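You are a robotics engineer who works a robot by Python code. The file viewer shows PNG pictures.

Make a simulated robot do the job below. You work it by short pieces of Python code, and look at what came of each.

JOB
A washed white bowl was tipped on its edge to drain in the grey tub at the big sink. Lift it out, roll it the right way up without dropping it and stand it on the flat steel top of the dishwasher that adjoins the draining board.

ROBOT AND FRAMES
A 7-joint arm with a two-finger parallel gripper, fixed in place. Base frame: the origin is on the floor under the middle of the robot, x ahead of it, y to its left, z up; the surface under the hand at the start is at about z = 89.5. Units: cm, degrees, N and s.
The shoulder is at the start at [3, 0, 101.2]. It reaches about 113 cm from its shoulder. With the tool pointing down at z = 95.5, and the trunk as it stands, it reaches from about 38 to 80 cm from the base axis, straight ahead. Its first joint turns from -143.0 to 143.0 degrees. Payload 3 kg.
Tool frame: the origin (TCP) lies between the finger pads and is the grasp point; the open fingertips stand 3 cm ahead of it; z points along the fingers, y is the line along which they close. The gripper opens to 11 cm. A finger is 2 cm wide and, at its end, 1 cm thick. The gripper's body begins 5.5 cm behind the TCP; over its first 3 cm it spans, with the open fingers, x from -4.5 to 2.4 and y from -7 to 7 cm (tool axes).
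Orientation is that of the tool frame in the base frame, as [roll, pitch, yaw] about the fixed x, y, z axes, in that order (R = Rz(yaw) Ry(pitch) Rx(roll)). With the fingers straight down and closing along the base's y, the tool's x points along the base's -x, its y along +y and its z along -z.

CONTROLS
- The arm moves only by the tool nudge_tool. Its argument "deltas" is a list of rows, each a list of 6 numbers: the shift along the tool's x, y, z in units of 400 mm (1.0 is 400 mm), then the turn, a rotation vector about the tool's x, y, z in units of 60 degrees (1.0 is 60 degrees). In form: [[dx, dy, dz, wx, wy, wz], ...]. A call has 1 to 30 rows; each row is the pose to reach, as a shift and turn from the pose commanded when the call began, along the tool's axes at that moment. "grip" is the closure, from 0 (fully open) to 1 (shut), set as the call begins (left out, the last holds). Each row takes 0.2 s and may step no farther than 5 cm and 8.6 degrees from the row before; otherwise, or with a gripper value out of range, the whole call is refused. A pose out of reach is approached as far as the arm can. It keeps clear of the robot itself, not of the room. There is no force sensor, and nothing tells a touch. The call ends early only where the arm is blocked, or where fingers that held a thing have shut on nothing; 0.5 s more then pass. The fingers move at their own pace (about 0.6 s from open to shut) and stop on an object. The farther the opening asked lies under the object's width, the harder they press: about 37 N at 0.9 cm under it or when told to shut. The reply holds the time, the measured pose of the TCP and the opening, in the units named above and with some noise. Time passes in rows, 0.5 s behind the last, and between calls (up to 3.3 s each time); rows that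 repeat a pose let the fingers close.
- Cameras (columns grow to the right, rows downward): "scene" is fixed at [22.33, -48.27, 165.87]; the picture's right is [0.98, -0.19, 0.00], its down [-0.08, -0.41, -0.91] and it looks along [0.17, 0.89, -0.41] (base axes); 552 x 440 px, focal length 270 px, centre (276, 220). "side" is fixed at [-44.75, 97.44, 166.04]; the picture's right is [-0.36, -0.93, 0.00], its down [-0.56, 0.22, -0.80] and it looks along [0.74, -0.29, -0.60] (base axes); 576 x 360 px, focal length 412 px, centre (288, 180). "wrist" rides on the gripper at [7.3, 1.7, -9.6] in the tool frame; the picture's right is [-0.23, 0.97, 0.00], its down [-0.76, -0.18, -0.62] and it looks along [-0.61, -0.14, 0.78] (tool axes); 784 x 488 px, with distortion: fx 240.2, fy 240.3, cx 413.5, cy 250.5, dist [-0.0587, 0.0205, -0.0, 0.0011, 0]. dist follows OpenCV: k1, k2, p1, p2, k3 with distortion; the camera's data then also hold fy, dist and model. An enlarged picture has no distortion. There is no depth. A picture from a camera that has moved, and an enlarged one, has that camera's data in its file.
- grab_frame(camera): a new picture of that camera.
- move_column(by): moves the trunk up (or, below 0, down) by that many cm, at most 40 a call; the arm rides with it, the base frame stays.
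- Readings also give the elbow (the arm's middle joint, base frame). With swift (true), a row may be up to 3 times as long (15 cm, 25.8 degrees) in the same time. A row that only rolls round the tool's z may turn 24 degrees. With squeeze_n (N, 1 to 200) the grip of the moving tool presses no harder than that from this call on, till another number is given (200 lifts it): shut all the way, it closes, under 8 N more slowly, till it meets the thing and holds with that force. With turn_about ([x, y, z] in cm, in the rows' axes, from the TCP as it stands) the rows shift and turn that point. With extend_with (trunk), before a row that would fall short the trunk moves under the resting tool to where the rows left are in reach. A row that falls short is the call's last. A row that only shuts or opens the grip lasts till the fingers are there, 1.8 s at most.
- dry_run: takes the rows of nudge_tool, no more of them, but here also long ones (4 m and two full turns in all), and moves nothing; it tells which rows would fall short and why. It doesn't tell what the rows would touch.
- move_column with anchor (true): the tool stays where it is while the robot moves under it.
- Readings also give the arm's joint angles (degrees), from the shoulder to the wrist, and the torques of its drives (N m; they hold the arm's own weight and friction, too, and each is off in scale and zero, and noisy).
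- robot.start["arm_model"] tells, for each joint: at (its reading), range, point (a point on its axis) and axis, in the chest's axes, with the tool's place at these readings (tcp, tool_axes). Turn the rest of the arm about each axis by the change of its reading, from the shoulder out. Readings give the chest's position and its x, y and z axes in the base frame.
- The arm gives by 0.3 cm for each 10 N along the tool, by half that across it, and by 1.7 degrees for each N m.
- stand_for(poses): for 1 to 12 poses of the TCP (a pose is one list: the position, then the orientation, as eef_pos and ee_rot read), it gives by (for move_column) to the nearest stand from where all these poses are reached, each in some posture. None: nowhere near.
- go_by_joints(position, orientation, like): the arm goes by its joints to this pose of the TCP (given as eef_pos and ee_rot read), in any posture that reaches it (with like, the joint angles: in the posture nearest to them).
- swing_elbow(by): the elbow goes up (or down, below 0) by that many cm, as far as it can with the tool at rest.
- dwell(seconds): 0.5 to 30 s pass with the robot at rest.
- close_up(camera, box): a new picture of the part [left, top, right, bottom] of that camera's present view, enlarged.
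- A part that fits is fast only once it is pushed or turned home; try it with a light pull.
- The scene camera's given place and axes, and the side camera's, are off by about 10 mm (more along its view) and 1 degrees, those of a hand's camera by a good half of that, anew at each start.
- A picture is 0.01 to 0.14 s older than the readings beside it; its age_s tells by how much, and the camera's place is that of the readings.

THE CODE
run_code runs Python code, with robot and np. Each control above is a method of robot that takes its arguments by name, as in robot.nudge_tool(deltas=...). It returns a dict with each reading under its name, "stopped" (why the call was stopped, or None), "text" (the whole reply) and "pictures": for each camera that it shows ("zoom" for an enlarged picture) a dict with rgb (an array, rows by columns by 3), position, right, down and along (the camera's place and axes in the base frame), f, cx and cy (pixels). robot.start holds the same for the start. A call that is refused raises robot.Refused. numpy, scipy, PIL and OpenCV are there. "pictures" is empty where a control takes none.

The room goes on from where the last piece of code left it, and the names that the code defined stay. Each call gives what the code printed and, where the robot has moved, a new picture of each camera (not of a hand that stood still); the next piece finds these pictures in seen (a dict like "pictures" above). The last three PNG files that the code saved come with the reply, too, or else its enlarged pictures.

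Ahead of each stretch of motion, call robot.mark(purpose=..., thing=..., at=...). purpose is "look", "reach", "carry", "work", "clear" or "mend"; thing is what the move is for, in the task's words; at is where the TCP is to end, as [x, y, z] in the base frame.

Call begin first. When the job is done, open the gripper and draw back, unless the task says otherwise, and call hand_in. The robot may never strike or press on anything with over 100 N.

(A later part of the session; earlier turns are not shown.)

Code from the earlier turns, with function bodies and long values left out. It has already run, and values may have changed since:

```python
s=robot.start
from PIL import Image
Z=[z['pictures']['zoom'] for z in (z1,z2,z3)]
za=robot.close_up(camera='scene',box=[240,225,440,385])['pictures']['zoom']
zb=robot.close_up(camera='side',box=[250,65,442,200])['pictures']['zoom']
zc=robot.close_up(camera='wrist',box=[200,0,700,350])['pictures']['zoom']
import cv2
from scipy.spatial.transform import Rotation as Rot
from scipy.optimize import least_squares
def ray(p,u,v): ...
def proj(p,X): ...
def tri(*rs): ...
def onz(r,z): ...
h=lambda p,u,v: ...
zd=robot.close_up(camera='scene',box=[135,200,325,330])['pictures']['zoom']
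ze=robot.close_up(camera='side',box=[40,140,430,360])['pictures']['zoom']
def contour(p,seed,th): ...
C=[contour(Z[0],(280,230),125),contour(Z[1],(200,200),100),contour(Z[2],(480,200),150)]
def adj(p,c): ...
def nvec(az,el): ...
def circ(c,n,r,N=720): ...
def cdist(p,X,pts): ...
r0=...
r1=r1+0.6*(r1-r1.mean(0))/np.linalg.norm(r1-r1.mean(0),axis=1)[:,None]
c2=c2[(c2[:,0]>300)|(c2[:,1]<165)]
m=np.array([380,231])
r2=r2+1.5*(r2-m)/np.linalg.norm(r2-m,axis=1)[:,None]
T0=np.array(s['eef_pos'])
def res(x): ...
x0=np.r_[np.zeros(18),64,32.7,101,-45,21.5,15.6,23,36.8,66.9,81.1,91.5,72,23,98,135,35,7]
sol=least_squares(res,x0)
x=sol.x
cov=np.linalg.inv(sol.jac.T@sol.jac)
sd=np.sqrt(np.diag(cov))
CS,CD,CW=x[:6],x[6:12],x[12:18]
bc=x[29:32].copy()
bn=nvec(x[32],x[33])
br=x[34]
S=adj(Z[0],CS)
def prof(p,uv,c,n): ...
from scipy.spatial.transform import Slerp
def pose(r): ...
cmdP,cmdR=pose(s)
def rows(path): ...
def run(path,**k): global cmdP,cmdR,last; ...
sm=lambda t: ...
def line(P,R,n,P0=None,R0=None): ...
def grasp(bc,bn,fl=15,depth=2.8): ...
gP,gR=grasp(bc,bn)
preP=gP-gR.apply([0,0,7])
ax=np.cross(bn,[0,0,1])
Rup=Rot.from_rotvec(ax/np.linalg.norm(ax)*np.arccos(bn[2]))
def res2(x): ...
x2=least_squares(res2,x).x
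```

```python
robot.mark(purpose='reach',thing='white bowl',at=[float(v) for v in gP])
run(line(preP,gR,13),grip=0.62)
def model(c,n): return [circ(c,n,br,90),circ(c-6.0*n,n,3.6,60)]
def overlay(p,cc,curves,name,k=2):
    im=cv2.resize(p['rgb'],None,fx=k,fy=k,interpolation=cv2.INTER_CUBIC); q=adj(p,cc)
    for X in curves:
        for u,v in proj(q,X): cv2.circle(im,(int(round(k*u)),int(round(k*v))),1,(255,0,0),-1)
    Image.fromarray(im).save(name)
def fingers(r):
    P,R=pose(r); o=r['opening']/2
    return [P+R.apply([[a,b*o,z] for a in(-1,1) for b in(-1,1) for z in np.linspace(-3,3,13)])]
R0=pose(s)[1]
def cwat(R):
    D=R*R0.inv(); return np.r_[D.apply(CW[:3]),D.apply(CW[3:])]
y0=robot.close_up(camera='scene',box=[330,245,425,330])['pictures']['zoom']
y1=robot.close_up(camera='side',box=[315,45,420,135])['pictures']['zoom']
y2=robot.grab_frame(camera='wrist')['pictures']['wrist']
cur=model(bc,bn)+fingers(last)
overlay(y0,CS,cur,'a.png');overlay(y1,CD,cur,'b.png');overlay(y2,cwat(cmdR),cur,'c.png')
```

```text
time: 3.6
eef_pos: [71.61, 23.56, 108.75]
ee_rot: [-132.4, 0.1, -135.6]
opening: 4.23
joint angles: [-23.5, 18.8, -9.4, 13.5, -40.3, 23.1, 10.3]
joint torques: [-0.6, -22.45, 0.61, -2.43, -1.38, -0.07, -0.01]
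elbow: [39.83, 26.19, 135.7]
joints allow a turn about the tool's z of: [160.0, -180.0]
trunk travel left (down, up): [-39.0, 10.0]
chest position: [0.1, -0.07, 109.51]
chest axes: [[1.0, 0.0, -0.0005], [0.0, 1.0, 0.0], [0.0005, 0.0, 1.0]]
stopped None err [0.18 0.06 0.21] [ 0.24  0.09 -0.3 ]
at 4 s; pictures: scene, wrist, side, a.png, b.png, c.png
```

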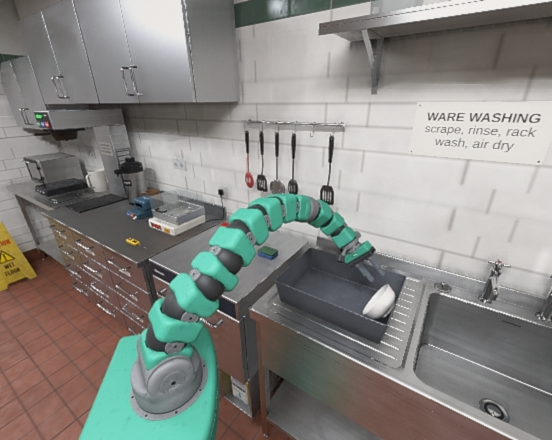

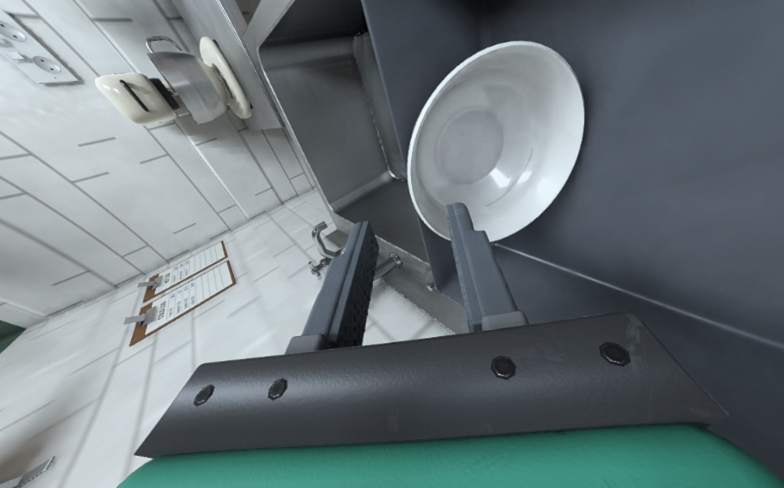

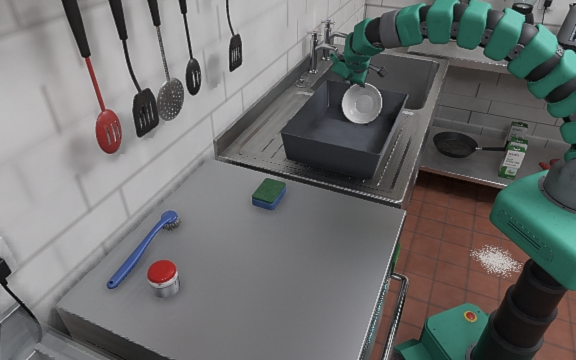

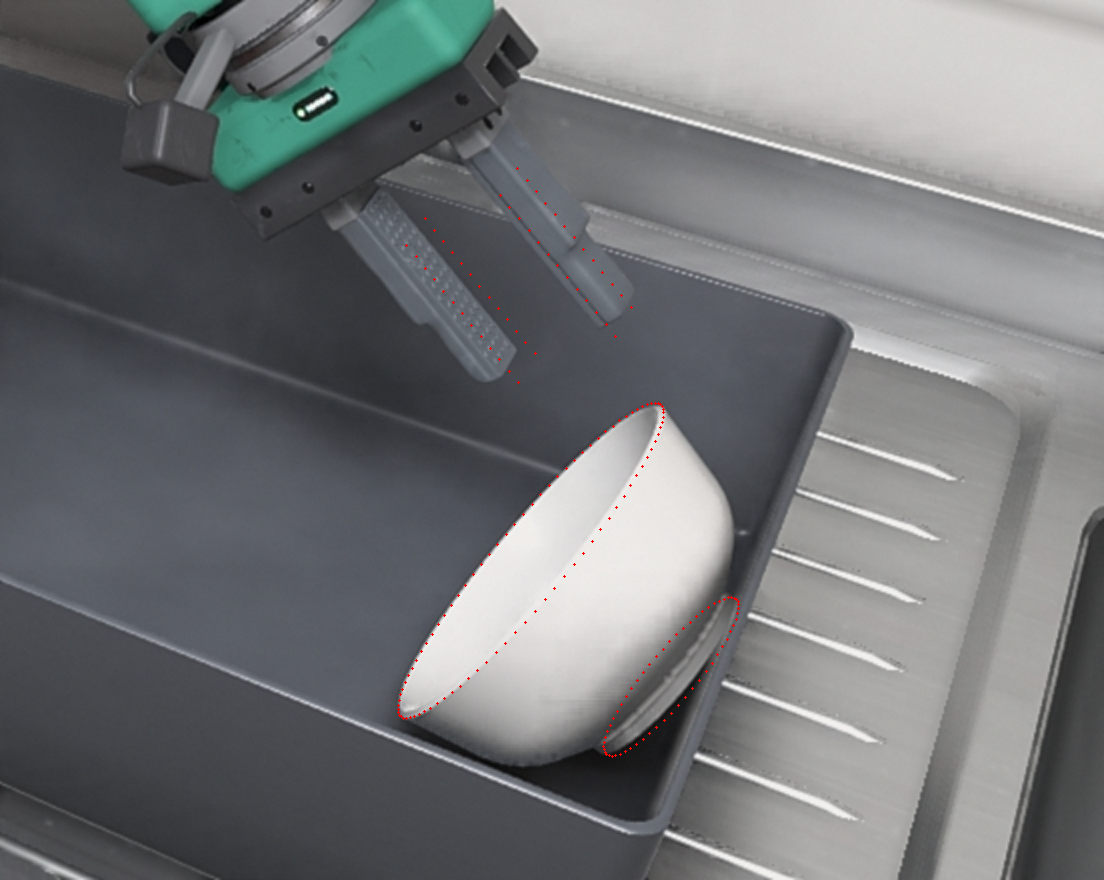

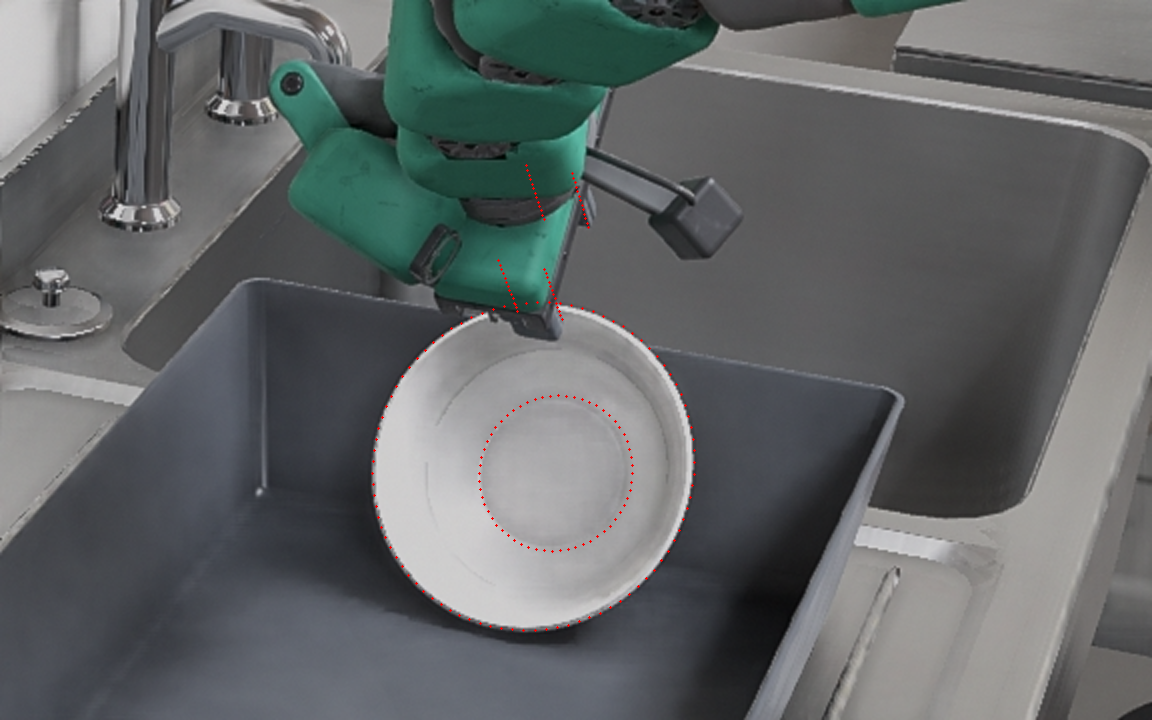

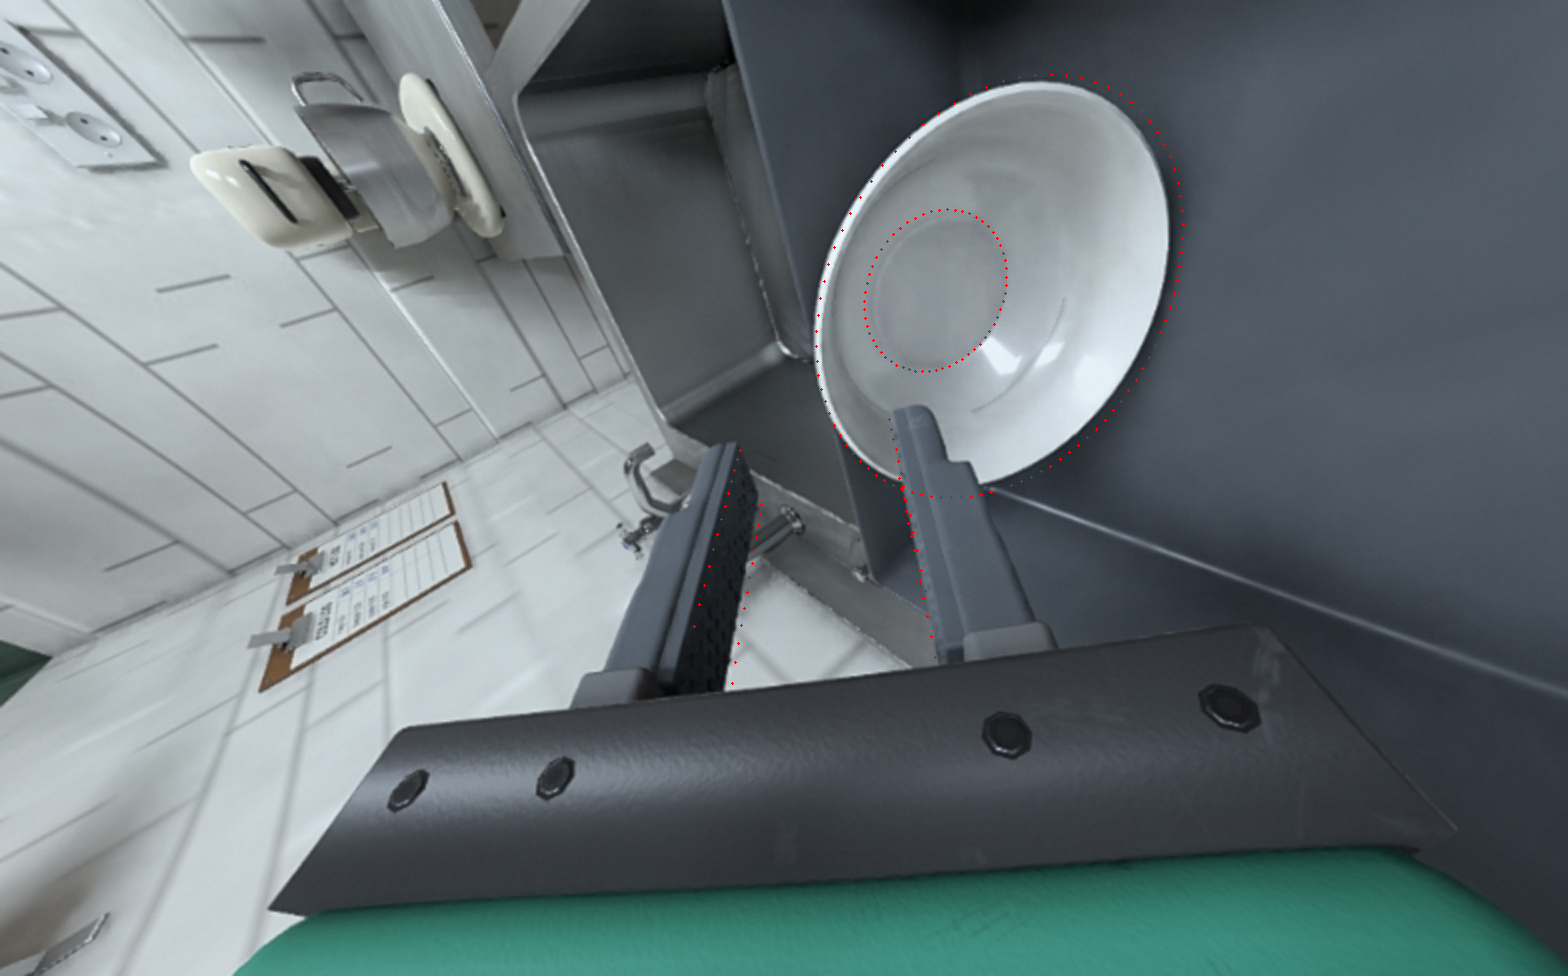

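```python
P1,R1=pose(last)
for p in (last['pictures'].get('wrist'),y2,seen['wrist']):
    if p: print(p['position'],R1.inv().apply(p['position']-P1),R1.inv().apply(p['along']).round(4).tolist())
y3=robot.close_up(camera='wrist',box=[330,30,600,270])['pictures']['zoom']
c3=contour(y3,tuple(proj(y3,bc)[0].astype(int)),125)
im=cv2.resize(y3['rgb'],None,fx=2,fy=2,interpolation=cv2.INTER_CUBIC)
for u,v in c3[::4]: cv2.circle(im,(int(2*u+1),int(2*v+1)),1,(255,0,0),-1)
Image.fromarray(im).save('a.png')
```

```text
[ 60.57  24.34 113.92] [ 7.33  1.76 -9.61] [-0.6063, -0.1426, 0.7823]
[ 60.57  24.34 113.92] [ 7.33  1.76 -9.61] [-0.6063, -0.1426, 0.7823]
at 4 s; pictures: a.png
```

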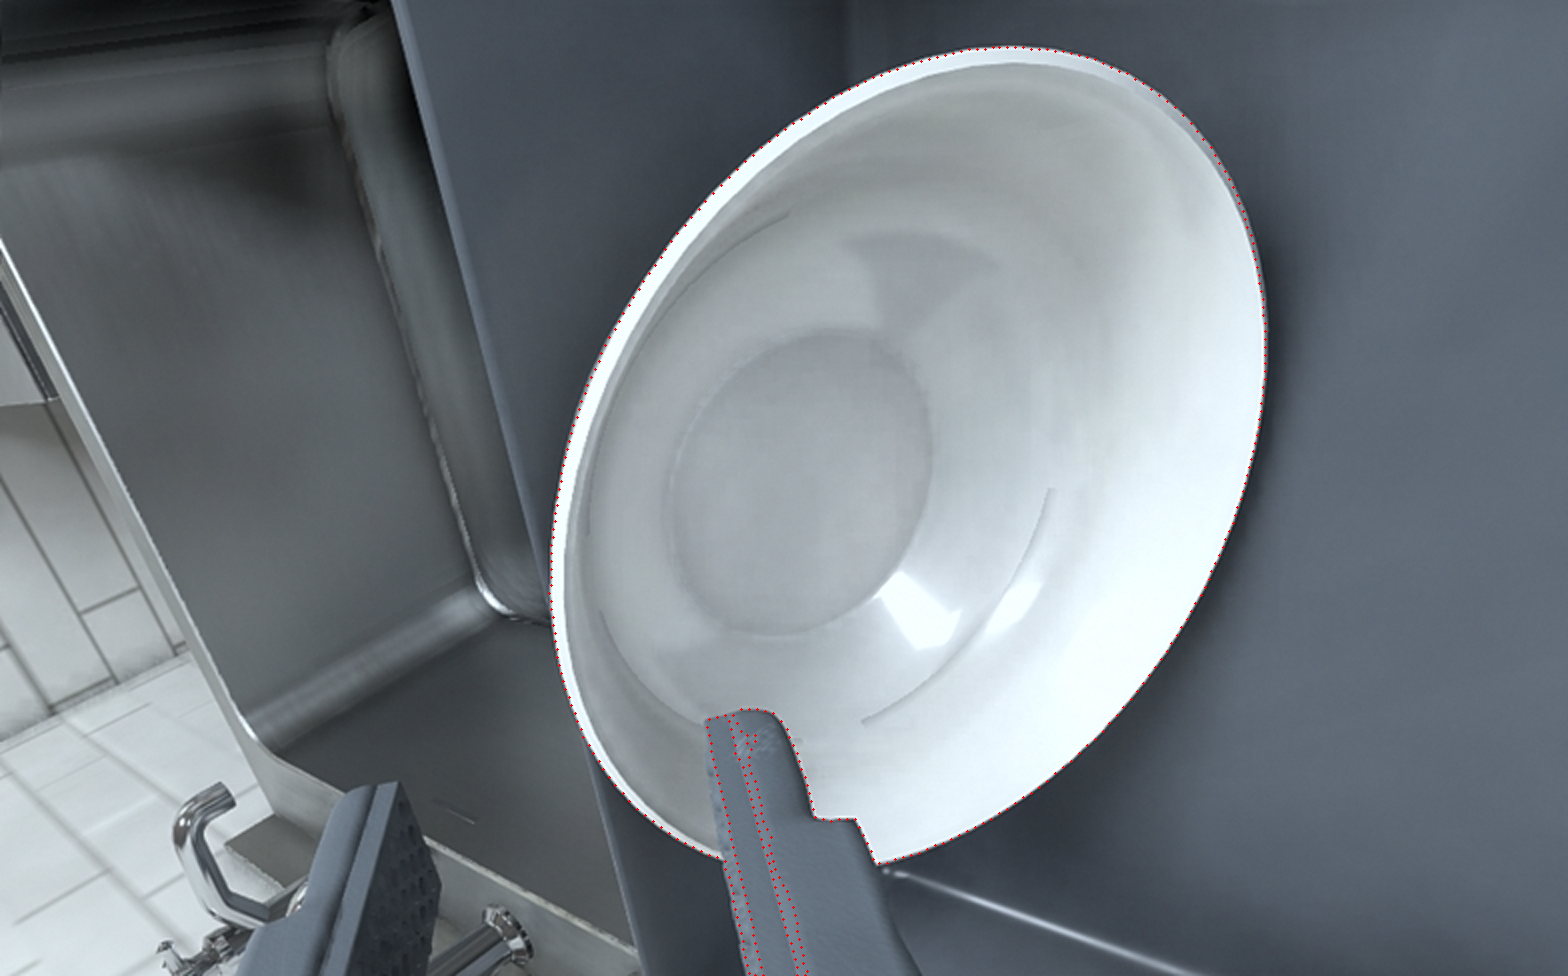

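```python
k3=c3[~((c3[:,0]>345)&(c3[:,0]<445)&(c3[:,1]>345))]; r3=k3[::28]+0.5; m=np.array([455,228]); r3=r3+1.0*(r3-m)/np.linalg.norm(r3-m,axis=1)[:,None]
camT=np.array([7.3,1.7,-9.6])
def toolpose(p):
    M=np.c_[p['right'],p['down'],p['along']]
    a=np.array([-0.6066,-0.1413,0.7824]); r=np.array([-0.2268,0.974,0]); d=np.cross(a,r)
    R=Rot.from_matrix(M@np.c_[r,d,a].T); return np.array(p['position'])-R.apply(camT),R
def wadj(p,ct,e=np.zeros(6)):
    P,R=toolpose(p); return adj(p,np.r_[R.apply(ct[:3]),R.apply(ct[3:])]+e)
PA,RA=toolpose(zc); PB,RB=toolpose(y3); print(PA,PB)
def res(x):
    cs,cd,cw=x[:6],x[6:12],x[12:18]; ea,eb=x[35:41],x[41:47]; fw,fz=x[47:49]
    A,B,Cc=adj(za,cs),adj(zb,cd),wadj(zc,cw,ea); D,E=adj(zd,cs),adj(ze,cd)
    out=[cs[:3]/0.9,cs[3:]/0.6,cd[:3]/0.9,cd[3:]/0.6,cw[:3]/0.45,cw[3:]/0.4,ea/0.12,eb/0.12,[(fw-0.95)/0.1,(fz-2.9)/0.2]]
    tx,ty,tz,ta,L,W=x[18:24]; u=nvec(ta,0); v=nvec(ta+90,0); c=np.array([tx,ty,tz])
    def o(p,X,uv,sg=1.0): out.append((proj(p,X)[0]-np.array(uv)/2)/sg)
    X=c+L*u+W*v; o(A,X,(917,282));o(B,X,(474,79));o(Cc,X,(706,892),1.5)
    X=c+L*u-W*v; o(A,X,(812,553));o(B,X,(908,155));o(Cc,X,(252,725),1.5)
    X=c-L*u+W*v; o(A,X,(390,125));o(B,X,(228,356));o(Cc,X,(1312,325),2)
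    X=c-L*u-W*v; o(A,X,(194,304));o(B,X,(757,479))
    X=np.array([x[24],x[25],x[28]]); o(D,X,(594,658));o(E,X,(1081,279))
    X=np.array([x[26],x[27],x[28]]); o(D,X,(1011,299));o(E,X,(500,126))
    fa=lambda a,b:PA+ea[:3]+RA.apply([a*fw,b,fz]); fb=lambda a,b:PB+eb[:3]+RB.apply([a*fw,b,fz])
    o(A,fa(0,-6.2),(509,135),1.5);o(B,fa(0,-5.95),(746,25),1.5)
    o(A,fa(0,5.55),(445,53),1.5);o(B,fa(0,5.95),(555,55),1.5)
    W2=wadj(Z[2],cw,ea); W3=wadj(y3,cw,eb); S1=adj(y0,cs)
    o(W2,fa(1,-5.51),(412,280),4);o(W2,fa(-1,-5.51),(520,461),4)
    o(Cc,fa(1,5.51),(947,538),2);o(Cc,fa(-1,5.51),(944,626),2)
    o(W3,fb(1,-2.11),(398,782),2);o(W3,fb(-1,-2.11),(441,880),2);o(W3,fb(1,2.11),(704,720),2)
    o(S1,fb(1,2.11),(502,374),1.5);o(S1,fb(-1,2.11),(516,350),1.5);o(S1,fb(1,-2.11),(606,327),1.5)
    X=circ(x[29:32],nvec(x[32],x[33]),x[34])
    out+= [cdist(adj(Z[0],cs),X,r0)/1.5,cdist(adj(Z[1],cd),X,r1)/1.5,cdist(W2,X,r2)/2,cdist(W3,X,r3)/2]
    return np.concatenate(out)
x0=np.r_[x[:12],np.zeros(6),x[18:35],np.zeros(12),0.95,2.9]
sol=least_squares(res,x0); x=sol.x
sd=np.sqrt(np.diag(np.linalg.inv(sol.jac.T@sol.jac)))
print(sol.cost); print(x[:18].reshape(3,6)); print('tub',x[18:24]); print('dw',x[24:29],sd[24:29]); print('bowl',x[29:35],sd[29:35]); print(x[35:]); print(sol.fun[32:])
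CS,CD,CT=x[:6].copy(),x[6:12].copy(),x[12:18].copy()
bc=x[29:32].copy(); bn=nvec(x[32],x[33]); br=x[34]
g2,R2=grasp(bc,bn); print(g2,gR.inv().apply(g2-gP),R2.as_euler('xyz',degrees=True))
S=adj(Z[0],CS)
print(np.array([prof(S,uv,bc,bn) for uv in [(627,246),(645,272),(665,300),(685,328),(700,355),(708,385),(707,420),(700,460),(708,472),(711,480),(320,626),(350,645),(385,664),(415,676),(445,680),(480,676),(510,668),(540,657),(552,664)]]).T)
```

```text
[ 57.07  34.16 120.28] [ 71.56  23.56 108.73]
24.315086260730673
[[-0.42 -1.54  0.15  0.49  0.42 -0.04]
 [ 0.89 -0.72 -0.37 -0.12  0.18 -0.04]
 [-0.06  0.07  0.95 -0.32 -0.18 -0.16]]
tub [ 63.82  32.53 100.67 -44.85  21.45  15.49]
dw [22.39 36.66 65.98 80.44 92.07] [0.24 0.27 0.32 0.31 0.25]
bowl [ 73.36  22.05  97.35 134.59  27.15   7.33] [0.14 0.11 0.18 0.3  0.26 0.03]
[ 0.04  0.05 -0.17 -0.01  0.   -0.03 -0.04 -0.01  0.18  0.02  0.04  0.05  0.93  2.81]
[-0.72  0.01 -0.22  0.1  -0.89  0.17  0.27  0.05 -0.19  0.35  0.03  0.58 -0.21 -1.14 -0.13  0.94 -0.69  0.93 -0.86 -0.34  0.16 -0.42 -0.08  0.42 -0.41  0.08
 -0.26 -0.27  0.12 -0.51  0.38 -0.27 -0.23 -0.31  0.94 -0.09  0.59 -0.26  0.11  0.13 -0.17 -0.2  -0.34  0.53 -0.11 -1.17  1.13 -0.31  0.53  0.5  -1.48 -0.02
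  0.17  0.49  0.69 -0.43 -2.27  0.61 -0.87  0.57  0.79  0.36  0.32  0.36  0.32 -0.1   1.12  0.43  0.01 -0.42 -0.67 -0.46  0.17  0.64  0.25 -0.04 -0.08  0.12
 -0.19  0.09  0.29 -0.16 -0.11  0.58  0.47  0.41 -0.18 -0.15 -0.36  0.14  0.01  0.24  0.43  0.21  0.1   0.31 -0.2  -0.2  -0.1   0.09  0.2   0.02  0.23  0.06
  0.24  0.08  0.06  0.19  0.25  0.18 -0.31  0.08  0.09 -0.03  0.18  0.3   0.12  0.21  0.06  0.01  0.09 -0.42 -0.37  0.12  0.08 -0.24  0.01 -0.03  0.05 -0.22
 -0.42 -0.24 -0.05 -0.45 -0.37 -0.3  -0.1  -0.16  0.09 -0.06  0.21  0.24  0.36  0.05 -0.12  0.02 -0.17 -0.   -0.15 -0.75 -0.63 -0.5  -0.19 -0.08  0.19 -0.04
  0.08 -0.09  0.31 -0.2  -0.06 -0.06  0.19  0.04  0.02 -0.07 -0.03 -0.15]
[ 75.56  19.82 103.87] [-0.34 -0.25  0.22] [-132.15    0.   -135.41]
[[ 7.27  7.    6.72  6.45  6.11  5.57  4.75  3.71  3.58  3.45  7.27  7.12  6.87  6.57  6.08  5.32  4.57  3.76  3.69]
 [-0.24 -1.08 -1.98 -2.88 -3.66 -4.35 -4.95 -5.5  -5.87 -6.07 -0.46 -1.42 -2.48 -3.31 -4.01 -4.67 -5.16 -5.6  -5.96]]
at 4 s; pictures: none, as the robot has not moved
```

```python
cmdP=cmdP+np.array([0.15,0.03,0.2])
gP,gR=grasp(bc,bn,depth=3.0)
robot.mark(purpose='reach',thing='white bowl',at=[float(v) for v in gP])
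run(line(gP,gR,6))
y0b=robot.close_up(camera='scene',box=[330,245,425,330])['pictures']['zoom']
y2=robot.close_up(camera='wrist',box=[290,20,640,350])['pictures']['zoom']
cur=model(bc,bn)+fingers(last)
overlay(y0b,CS,cur,'a.png');overlay(wadj(y2,CT),np.zeros(6),cur,'c.png')
```

```text
time: 5.2
eef_pos: [75.44, 19.68, 103.79]
ee_rot: [-132.3, 0.0, -135.6]
opening: 4.23
joint angles: [-19.1, 20.9, -9.0, 12.7, -44.0, 21.5, 10.7]
joint torques: [0.45, -24.21, -0.23, -3.55, -1.39, 0.07, 0.08]
elbow: [44.1, 23.93, 131.88]
joints allow a turn about the tool's z of: [160.0, -180.0]
trunk travel left (down, up): [-39.0, 10.0]
chest position: [0.12, -0.08, 109.51]
chest axes: [[1.0, 0.0, -0.0007], [0.0, 1.0, 0.0], [0.0007, 0.0, 1.0]]
stopped None err [-0.22 -0.03  0.05] [ 0.11  0.11 -0.19]
at 5 s; pictures: scene, wrist, side, a.png, c.png
```

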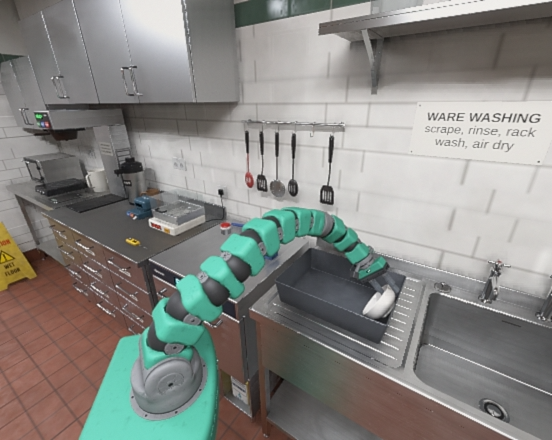

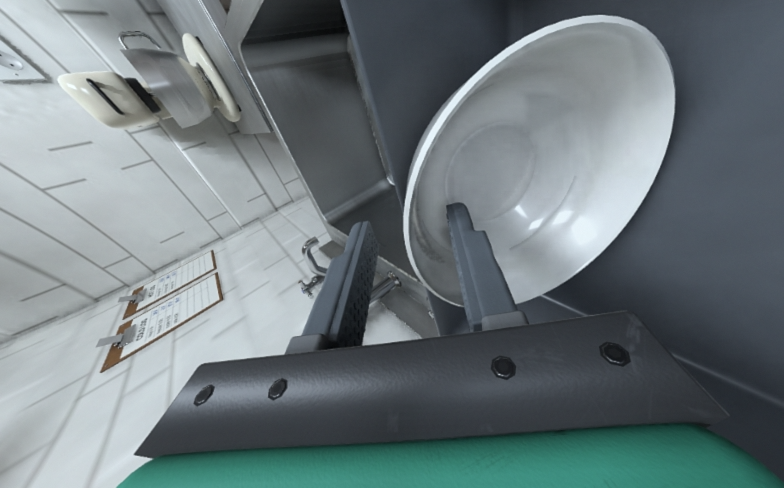

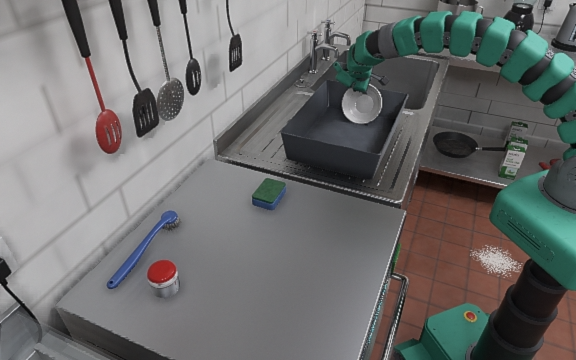

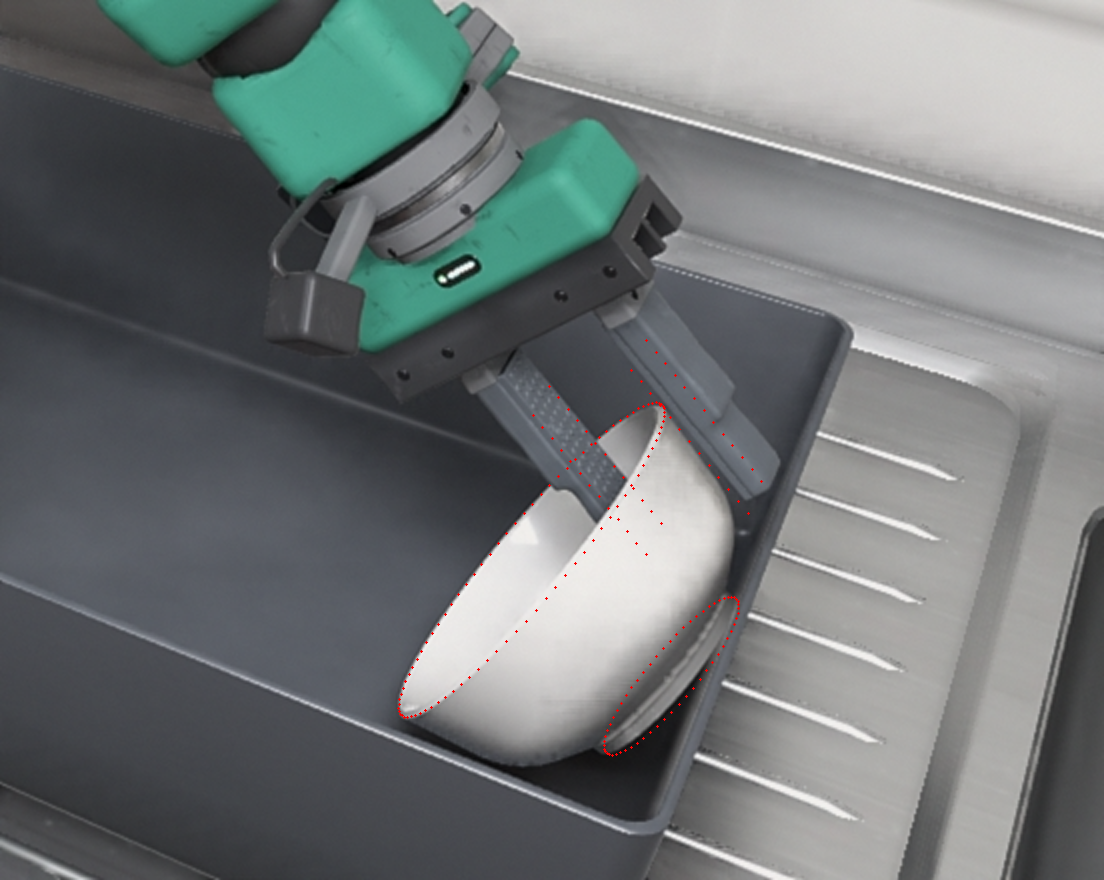

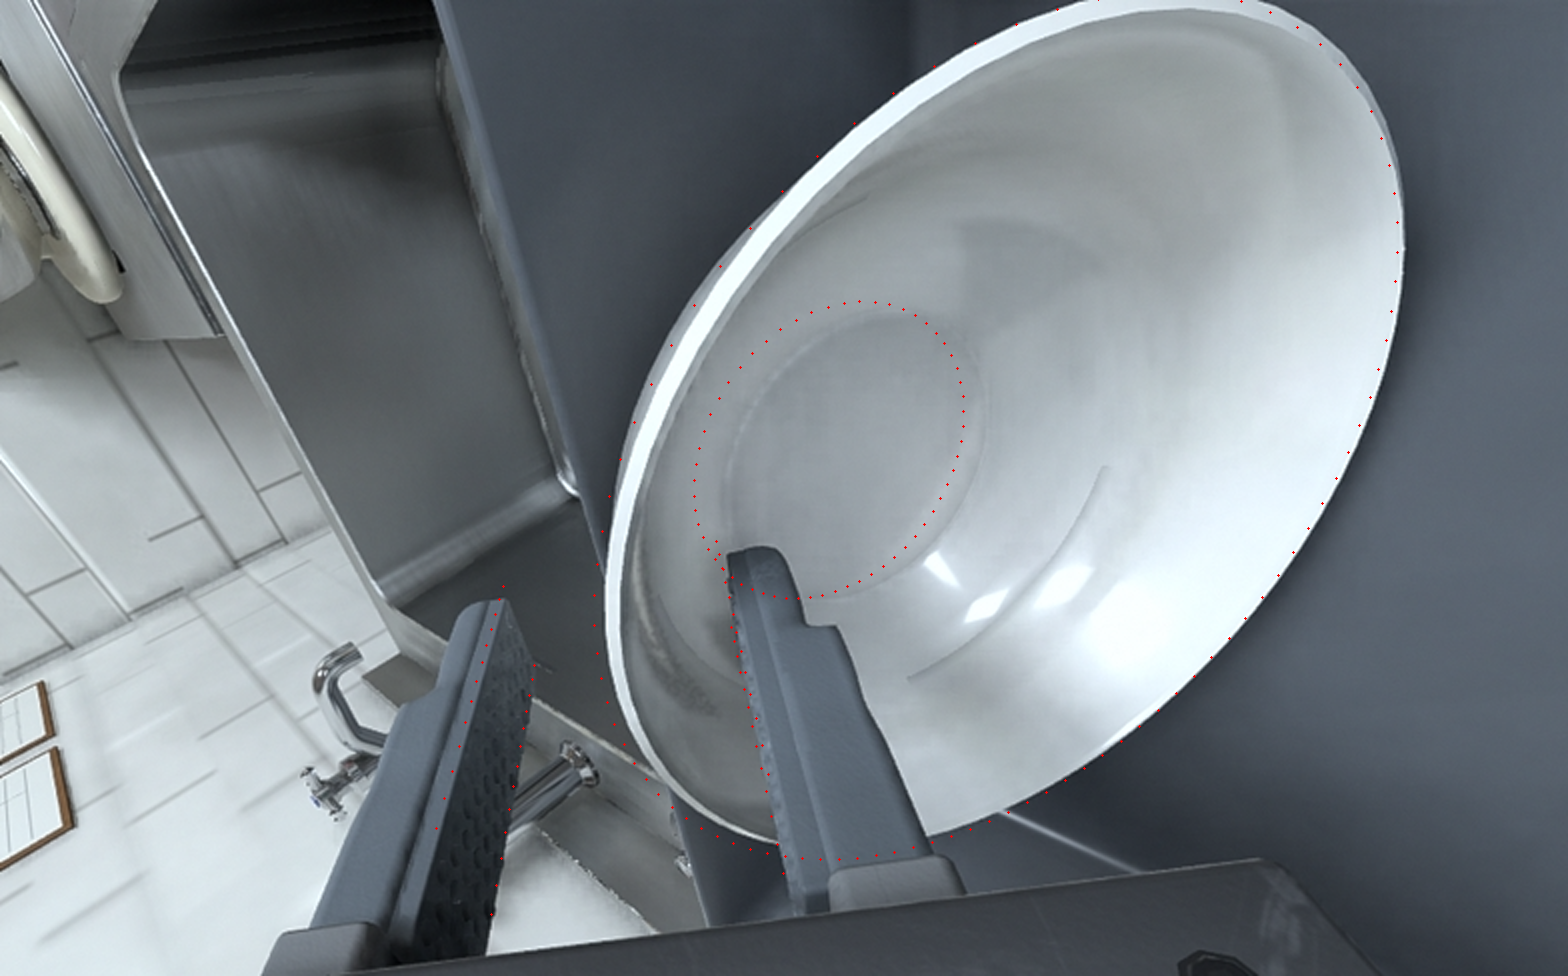

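```python
P=cmdP+cmdR.apply([0,0.15,0.1])
run([(P,cmdR)]*5,grip=1.0)
y0b=robot.close_up(camera='scene',box=[330,245,425,330])['pictures']['zoom']
overlay(y0b,CS,model(bc,bn),'a.png')
```

```text
time: 6.3
eef_pos: [75.31, 19.74, 103.47]
ee_rot: [-132.6, 0.1, -135.5]
opening: 0.37
joint angles: [-19.1, 20.9, -8.9, 12.8, -43.8, 21.3, 10.9]
joint torques: [1.8, -23.4, 1.18, -1.73, -1.57, 1.14, -0.05]
elbow: [44.24, 23.94, 132.13]
joints allow a turn about the tool's z of: [160.0, -180.0]
trunk travel left (down, up): [-39.0, 10.0]
chest position: [0.12, -0.07, 109.51]
chest axes: [[1.0, 0.0, -0.0007], [0.0, 1.0, -0.0001], [0.0007, 0.0001, 1.0]]
stopped None err [-0.33  0.01 -0.09] [ 0.39  0.24 -0.09]
at 6 s; pictures: scene, wrist, side, a.png
```

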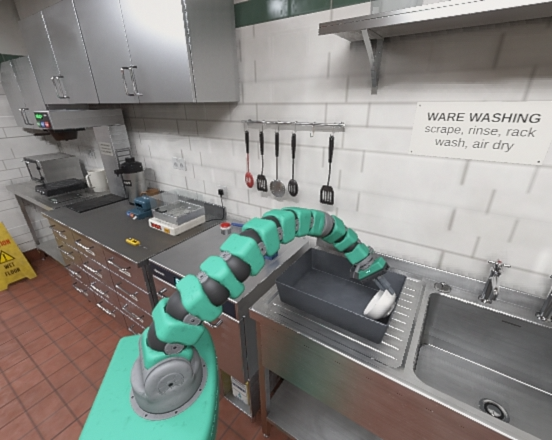

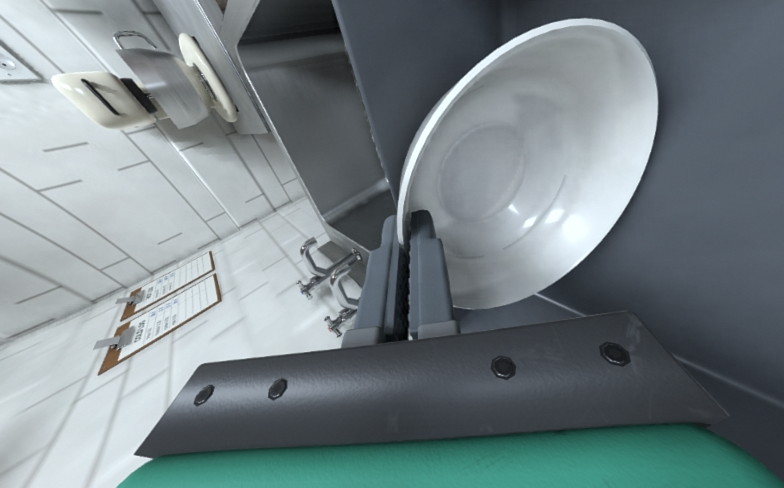

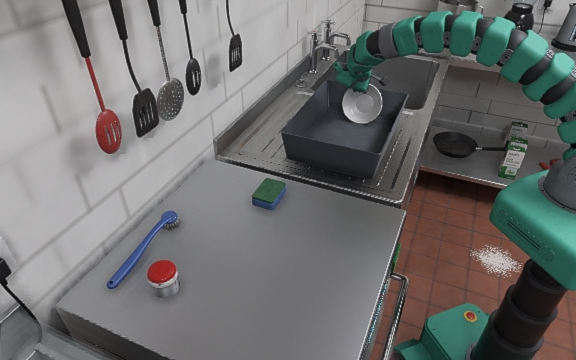

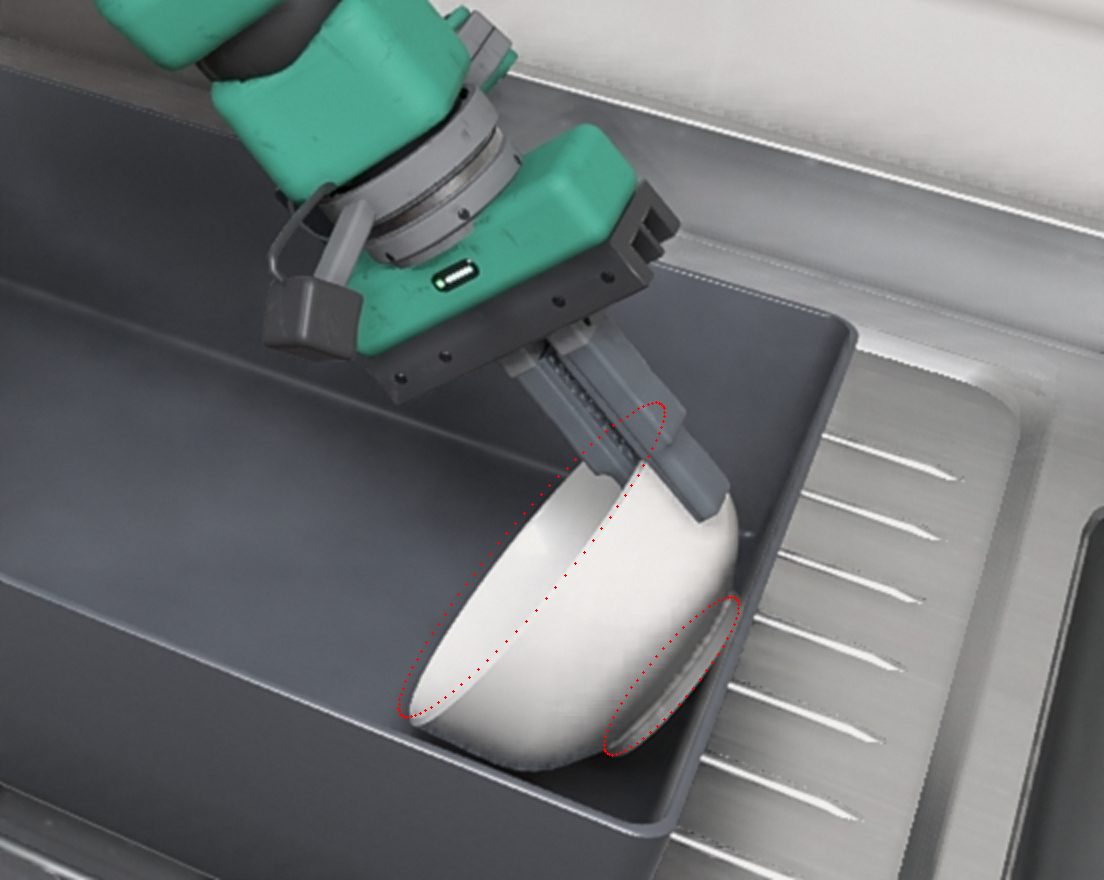

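```python
P=cmdP+np.array([-3.5,3.5,13])
robot.mark(purpose='carry',thing='white bowl',at=[float(v) for v in P])
run(line(P,cmdR,9))
y0b=robot.close_up(camera='scene',box=[330,215,425,300])['pictures']['zoom']
overlay(y0b,CS,[],'a.png')
```

```text
time: 8.5
eef_pos: [72.07, 23.27, 116.5]
ee_rot: [-132.1, 0.1, -135.6]
opening: 0.37
joint angles: [-23.2, 17.6, -8.8, 11.6, -38.2, 25.5, 1.7]
joint torques: [0.17, -30.22, 0.0, -6.97, -2.17, -0.4, 0.11]
elbow: [38.66, 25.48, 139.73]
joints allow a turn about the tool's z of: [170.0, -170.0]
trunk travel left (down, up): [-39.0, 10.0]
chest position: [0.14, -0.07, 109.51]
chest axes: [[1.0, 0.0, -0.0009], [0.0, 1.0, -0.0001], [0.0009, 0.0001, 1.0]]
stopped None err [-0.07  0.04 -0.06] [ 0.03 -0.11 -0.19]
at 9 s; pictures: scene, wrist, side, a.png
```

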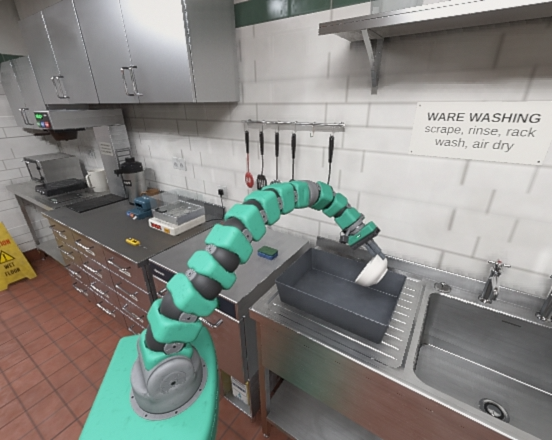

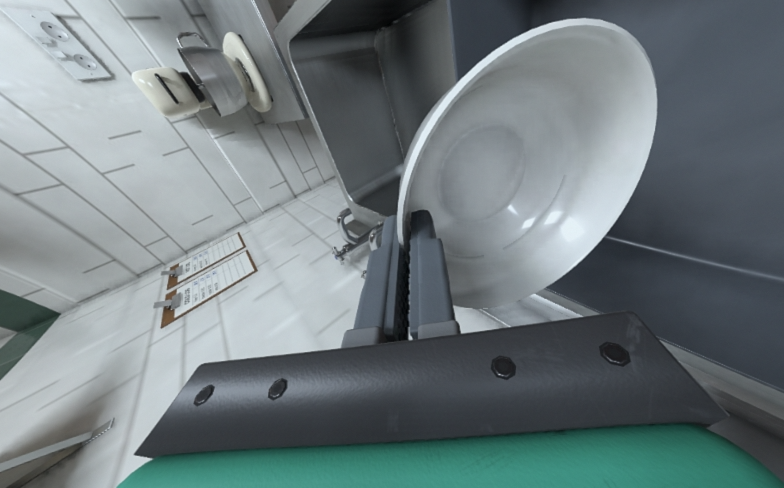

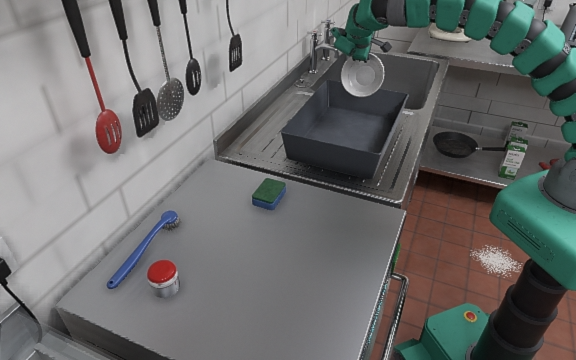

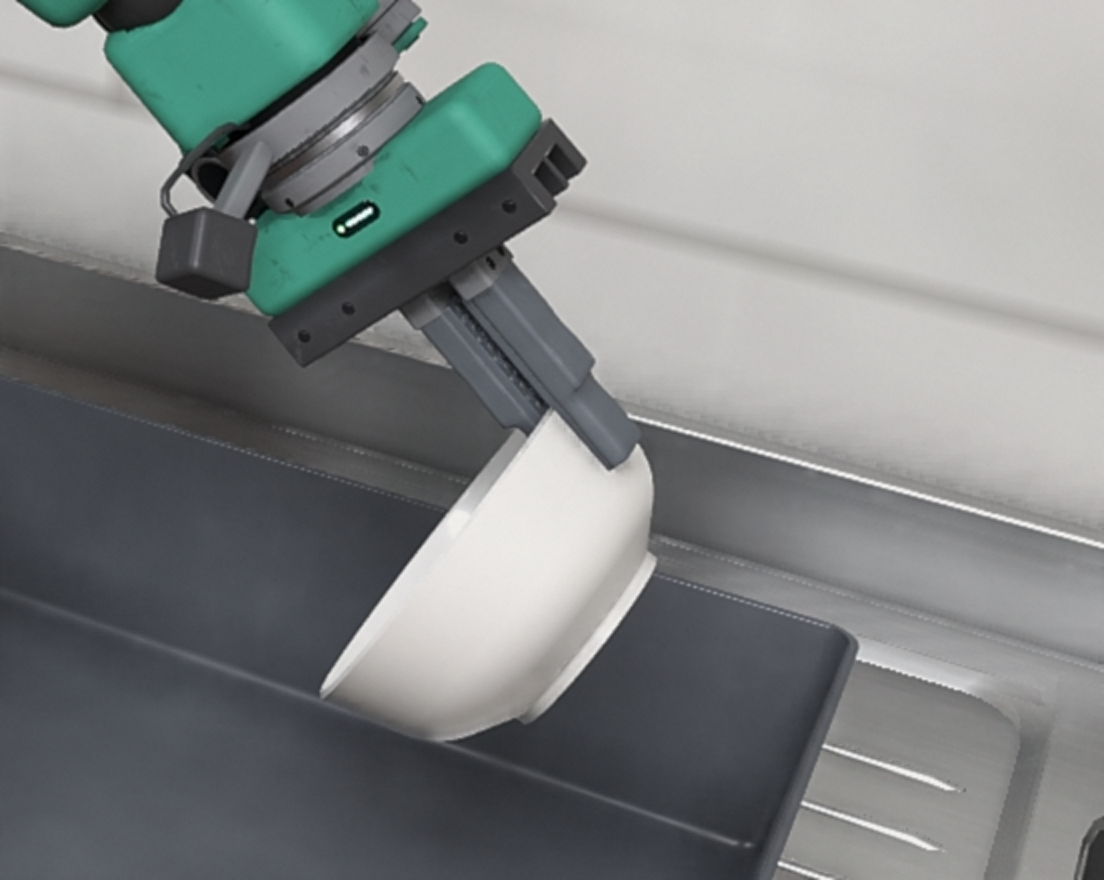

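```python
from scipy.ndimage import map_coordinates, gaussian_filter
def edges(p,X,w=8,keep=None,th=6):
    g=gaussian_filter(p['rgb'].astype(float).mean(2),0.7); P=proj(p,X); c=P.mean(0); out=[]
    for i in range(len(P)-1):
        t=P[i+1]-P[i-1 if i else -2]; n=np.array([t[1],-t[0]]); n/=np.linalg.norm(n)
        if n@(P[i]-c)<0:n=-n
        if keep and not keep(*P[i]): continue
        ss=np.arange(-w,w,0.25); Q=P[i]+ss[:,None]*n
        v=map_coordinates(g,[Q[:,1]-.5,Q[:,0]-.5],order=1,mode='nearest'); d=-np.gradient(v,0.25); j=np.argmax(d)
        if d[j]>th: out.append(Q[j])
    return np.array(out)
wv=robot.grab_frame(camera='wrist')['pictures']['wrist']
sv=robot.close_up(camera='side',box=[315,30,420,110])['pictures']['zoom']
Wv=wadj(wv,CT); Sv=adj(sv,CD); Cv=adj(y0b,CS); PT,RT=toolpose(wv)
rs=np.array([(322,693),(345,650),(385,590),(440,521),(490,462),(350,668),(400,610),(450,548),(500,482),(545,420)])/2
q=np.r_[bc+[-3.4,3.4,12.8],134.6,24.5]
for w in(10,4):
    X=circ(q[:3],nvec(*q[3:]),br,80)
    ew=edges(Wv,X,w,keep=lambda u,v:(v<90 or u>545)); es=edges(Sv,X,w,keep=lambda u,v:v>150)
    f=lambda q:(lambda X:np.r_[cdist(Wv,X,ew),cdist(Sv,X,es)/2,cdist(Cv,X,rs)/1.5])(circ(q[:3],nvec(*q[3:]),br))
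    so=least_squares(f,q,loss='soft_l1'); q=so.x; print(q,so.cost,len(so.fun))
cT=RT.inv().apply(q[:3]-PT); nT=RT.inv().apply(nvec(*q[3:])); print(cT,nT.round(3).tolist())
cur=model(q[:3],nvec(*q[3:]))
overlay(Cv,np.zeros(6),cur,'a.png');overlay(Wv,np.zeros(6),cur,'c.png')
def level(R,nT):
    n=R.apply(nT); ax=np.cross(n,[0,0,1]); return Rot.from_rotvec(ax/np.linalg.norm(ax)*np.arccos(n[2]))*R
pR=Rot.from_euler('z',10,degrees=True)*level(cmdR,nT)
pP=np.array([20,65,92.07+6.0])-pR.apply(cT); print(pP,pR.as_euler('xyz',degrees=True))
hov=pP+[0,0,3.0]; N=24; sl=Slerp([0,1],Rot.concatenate([cmdR,pR])); path=[]
for t in np.arange(1,N+1)/N:
    P=cmdP+(hov-cmdP)*sm(t/0.95); P[2]=cmdP[2]+(hov[2]-cmdP[2])*sm((t-0.55)/0.45)
    path.append((P,sl(sm(t/0.62))))
for P,R in path:
    c=P+R.apply(cT); n=R.apply(nT); pts=np.vstack([circ(c,n,br,36),circ(c-3.5*n,n,6.4,36),circ(c-6*n,n,3.6,36)])
    uu=(pts[:,:2]-x[18:20])@nvec(-45,0)[:2]
    print(P,'low',pts[:,2].min().round(1),'u',uu.min().round(1),uu.max().round(1))
print(robot.dry_run(deltas=rows(path+[(pP,pR)]))['text'])
```

```text
[ 70.12  25.18 110.18 134.6   24.35] 21.462416906724748 109
[ 70.11  25.18 110.18 134.68  24.32] 20.062338972965744 107
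[-0.04  6.59  2.21] [0.002, 0.306, -0.952]
[25.65 60.94 98.16] [ 162.18   -0.11 -125.34]
[ 71.88  23.44 116.56] low 103.0 u 6.1 16.2
[ 71.13  24.05 116.56] low 103.1 u 4.6 15.0
[ 69.94  25.02 116.56] low 103.3 u 2.3 13.1
[ 68.35  26.3  116.56] low 103.7 u -0.7 10.6
[ 66.42  27.88 116.56] low 104.2 u -4.3 7.5
[ 64.18  29.69 116.56] low 104.9 u -8.2 4.3
[ 61.69  31.71 116.56] low 105.5 u -12.4 0.7
[ 58.99  33.9  116.56] low 106.1 u -16.8 -3.1
[ 56.13  36.22 116.56] low 106.9 u -21.2 -7.1
[ 53.16  38.63 116.56] low 107.7 u -25.5 -11.3
[ 50.12  41.09 116.56] low 108.6 u -29.7 -15.3
[ 47.06  43.57 116.56] low 109.3 u -33.8 -19.2
[ 44.04  46.03 116.56] low 109.9 u -37.7 -23.1
[ 41.08  48.43 116.32] low 110.1 u -41.5 -26.9
[ 38.25  50.72 115.42] low 109.3 u -45.1 -30.5
[ 35.59  52.88 113.99] low 107.9 u -48.5 -33.9
[ 33.15  54.86 112.18] low 106.1 u -51.7 -37.0
[ 30.97  56.63 110.14] low 104.0 u -54.5 -39.8
[ 29.1   58.15 108.01] low 101.9 u -56.8 -42.2
[ 27.58  59.38 105.93] low 99.8 u -58.8 -44.2
[ 26.47  60.28 104.06] low 98.0 u -60.2 -45.6
[ 25.82  60.81 102.55] low 96.5 u -61.0 -46.4
[ 25.65  60.94 101.53] low 95.4 u -61.3 -46.6
[ 25.65  60.94 101.16] low 95.1 u -61.3 -46.6
every row is in reach
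at 9 s; pictures: scene, wrist, side, a.png, c.png
```

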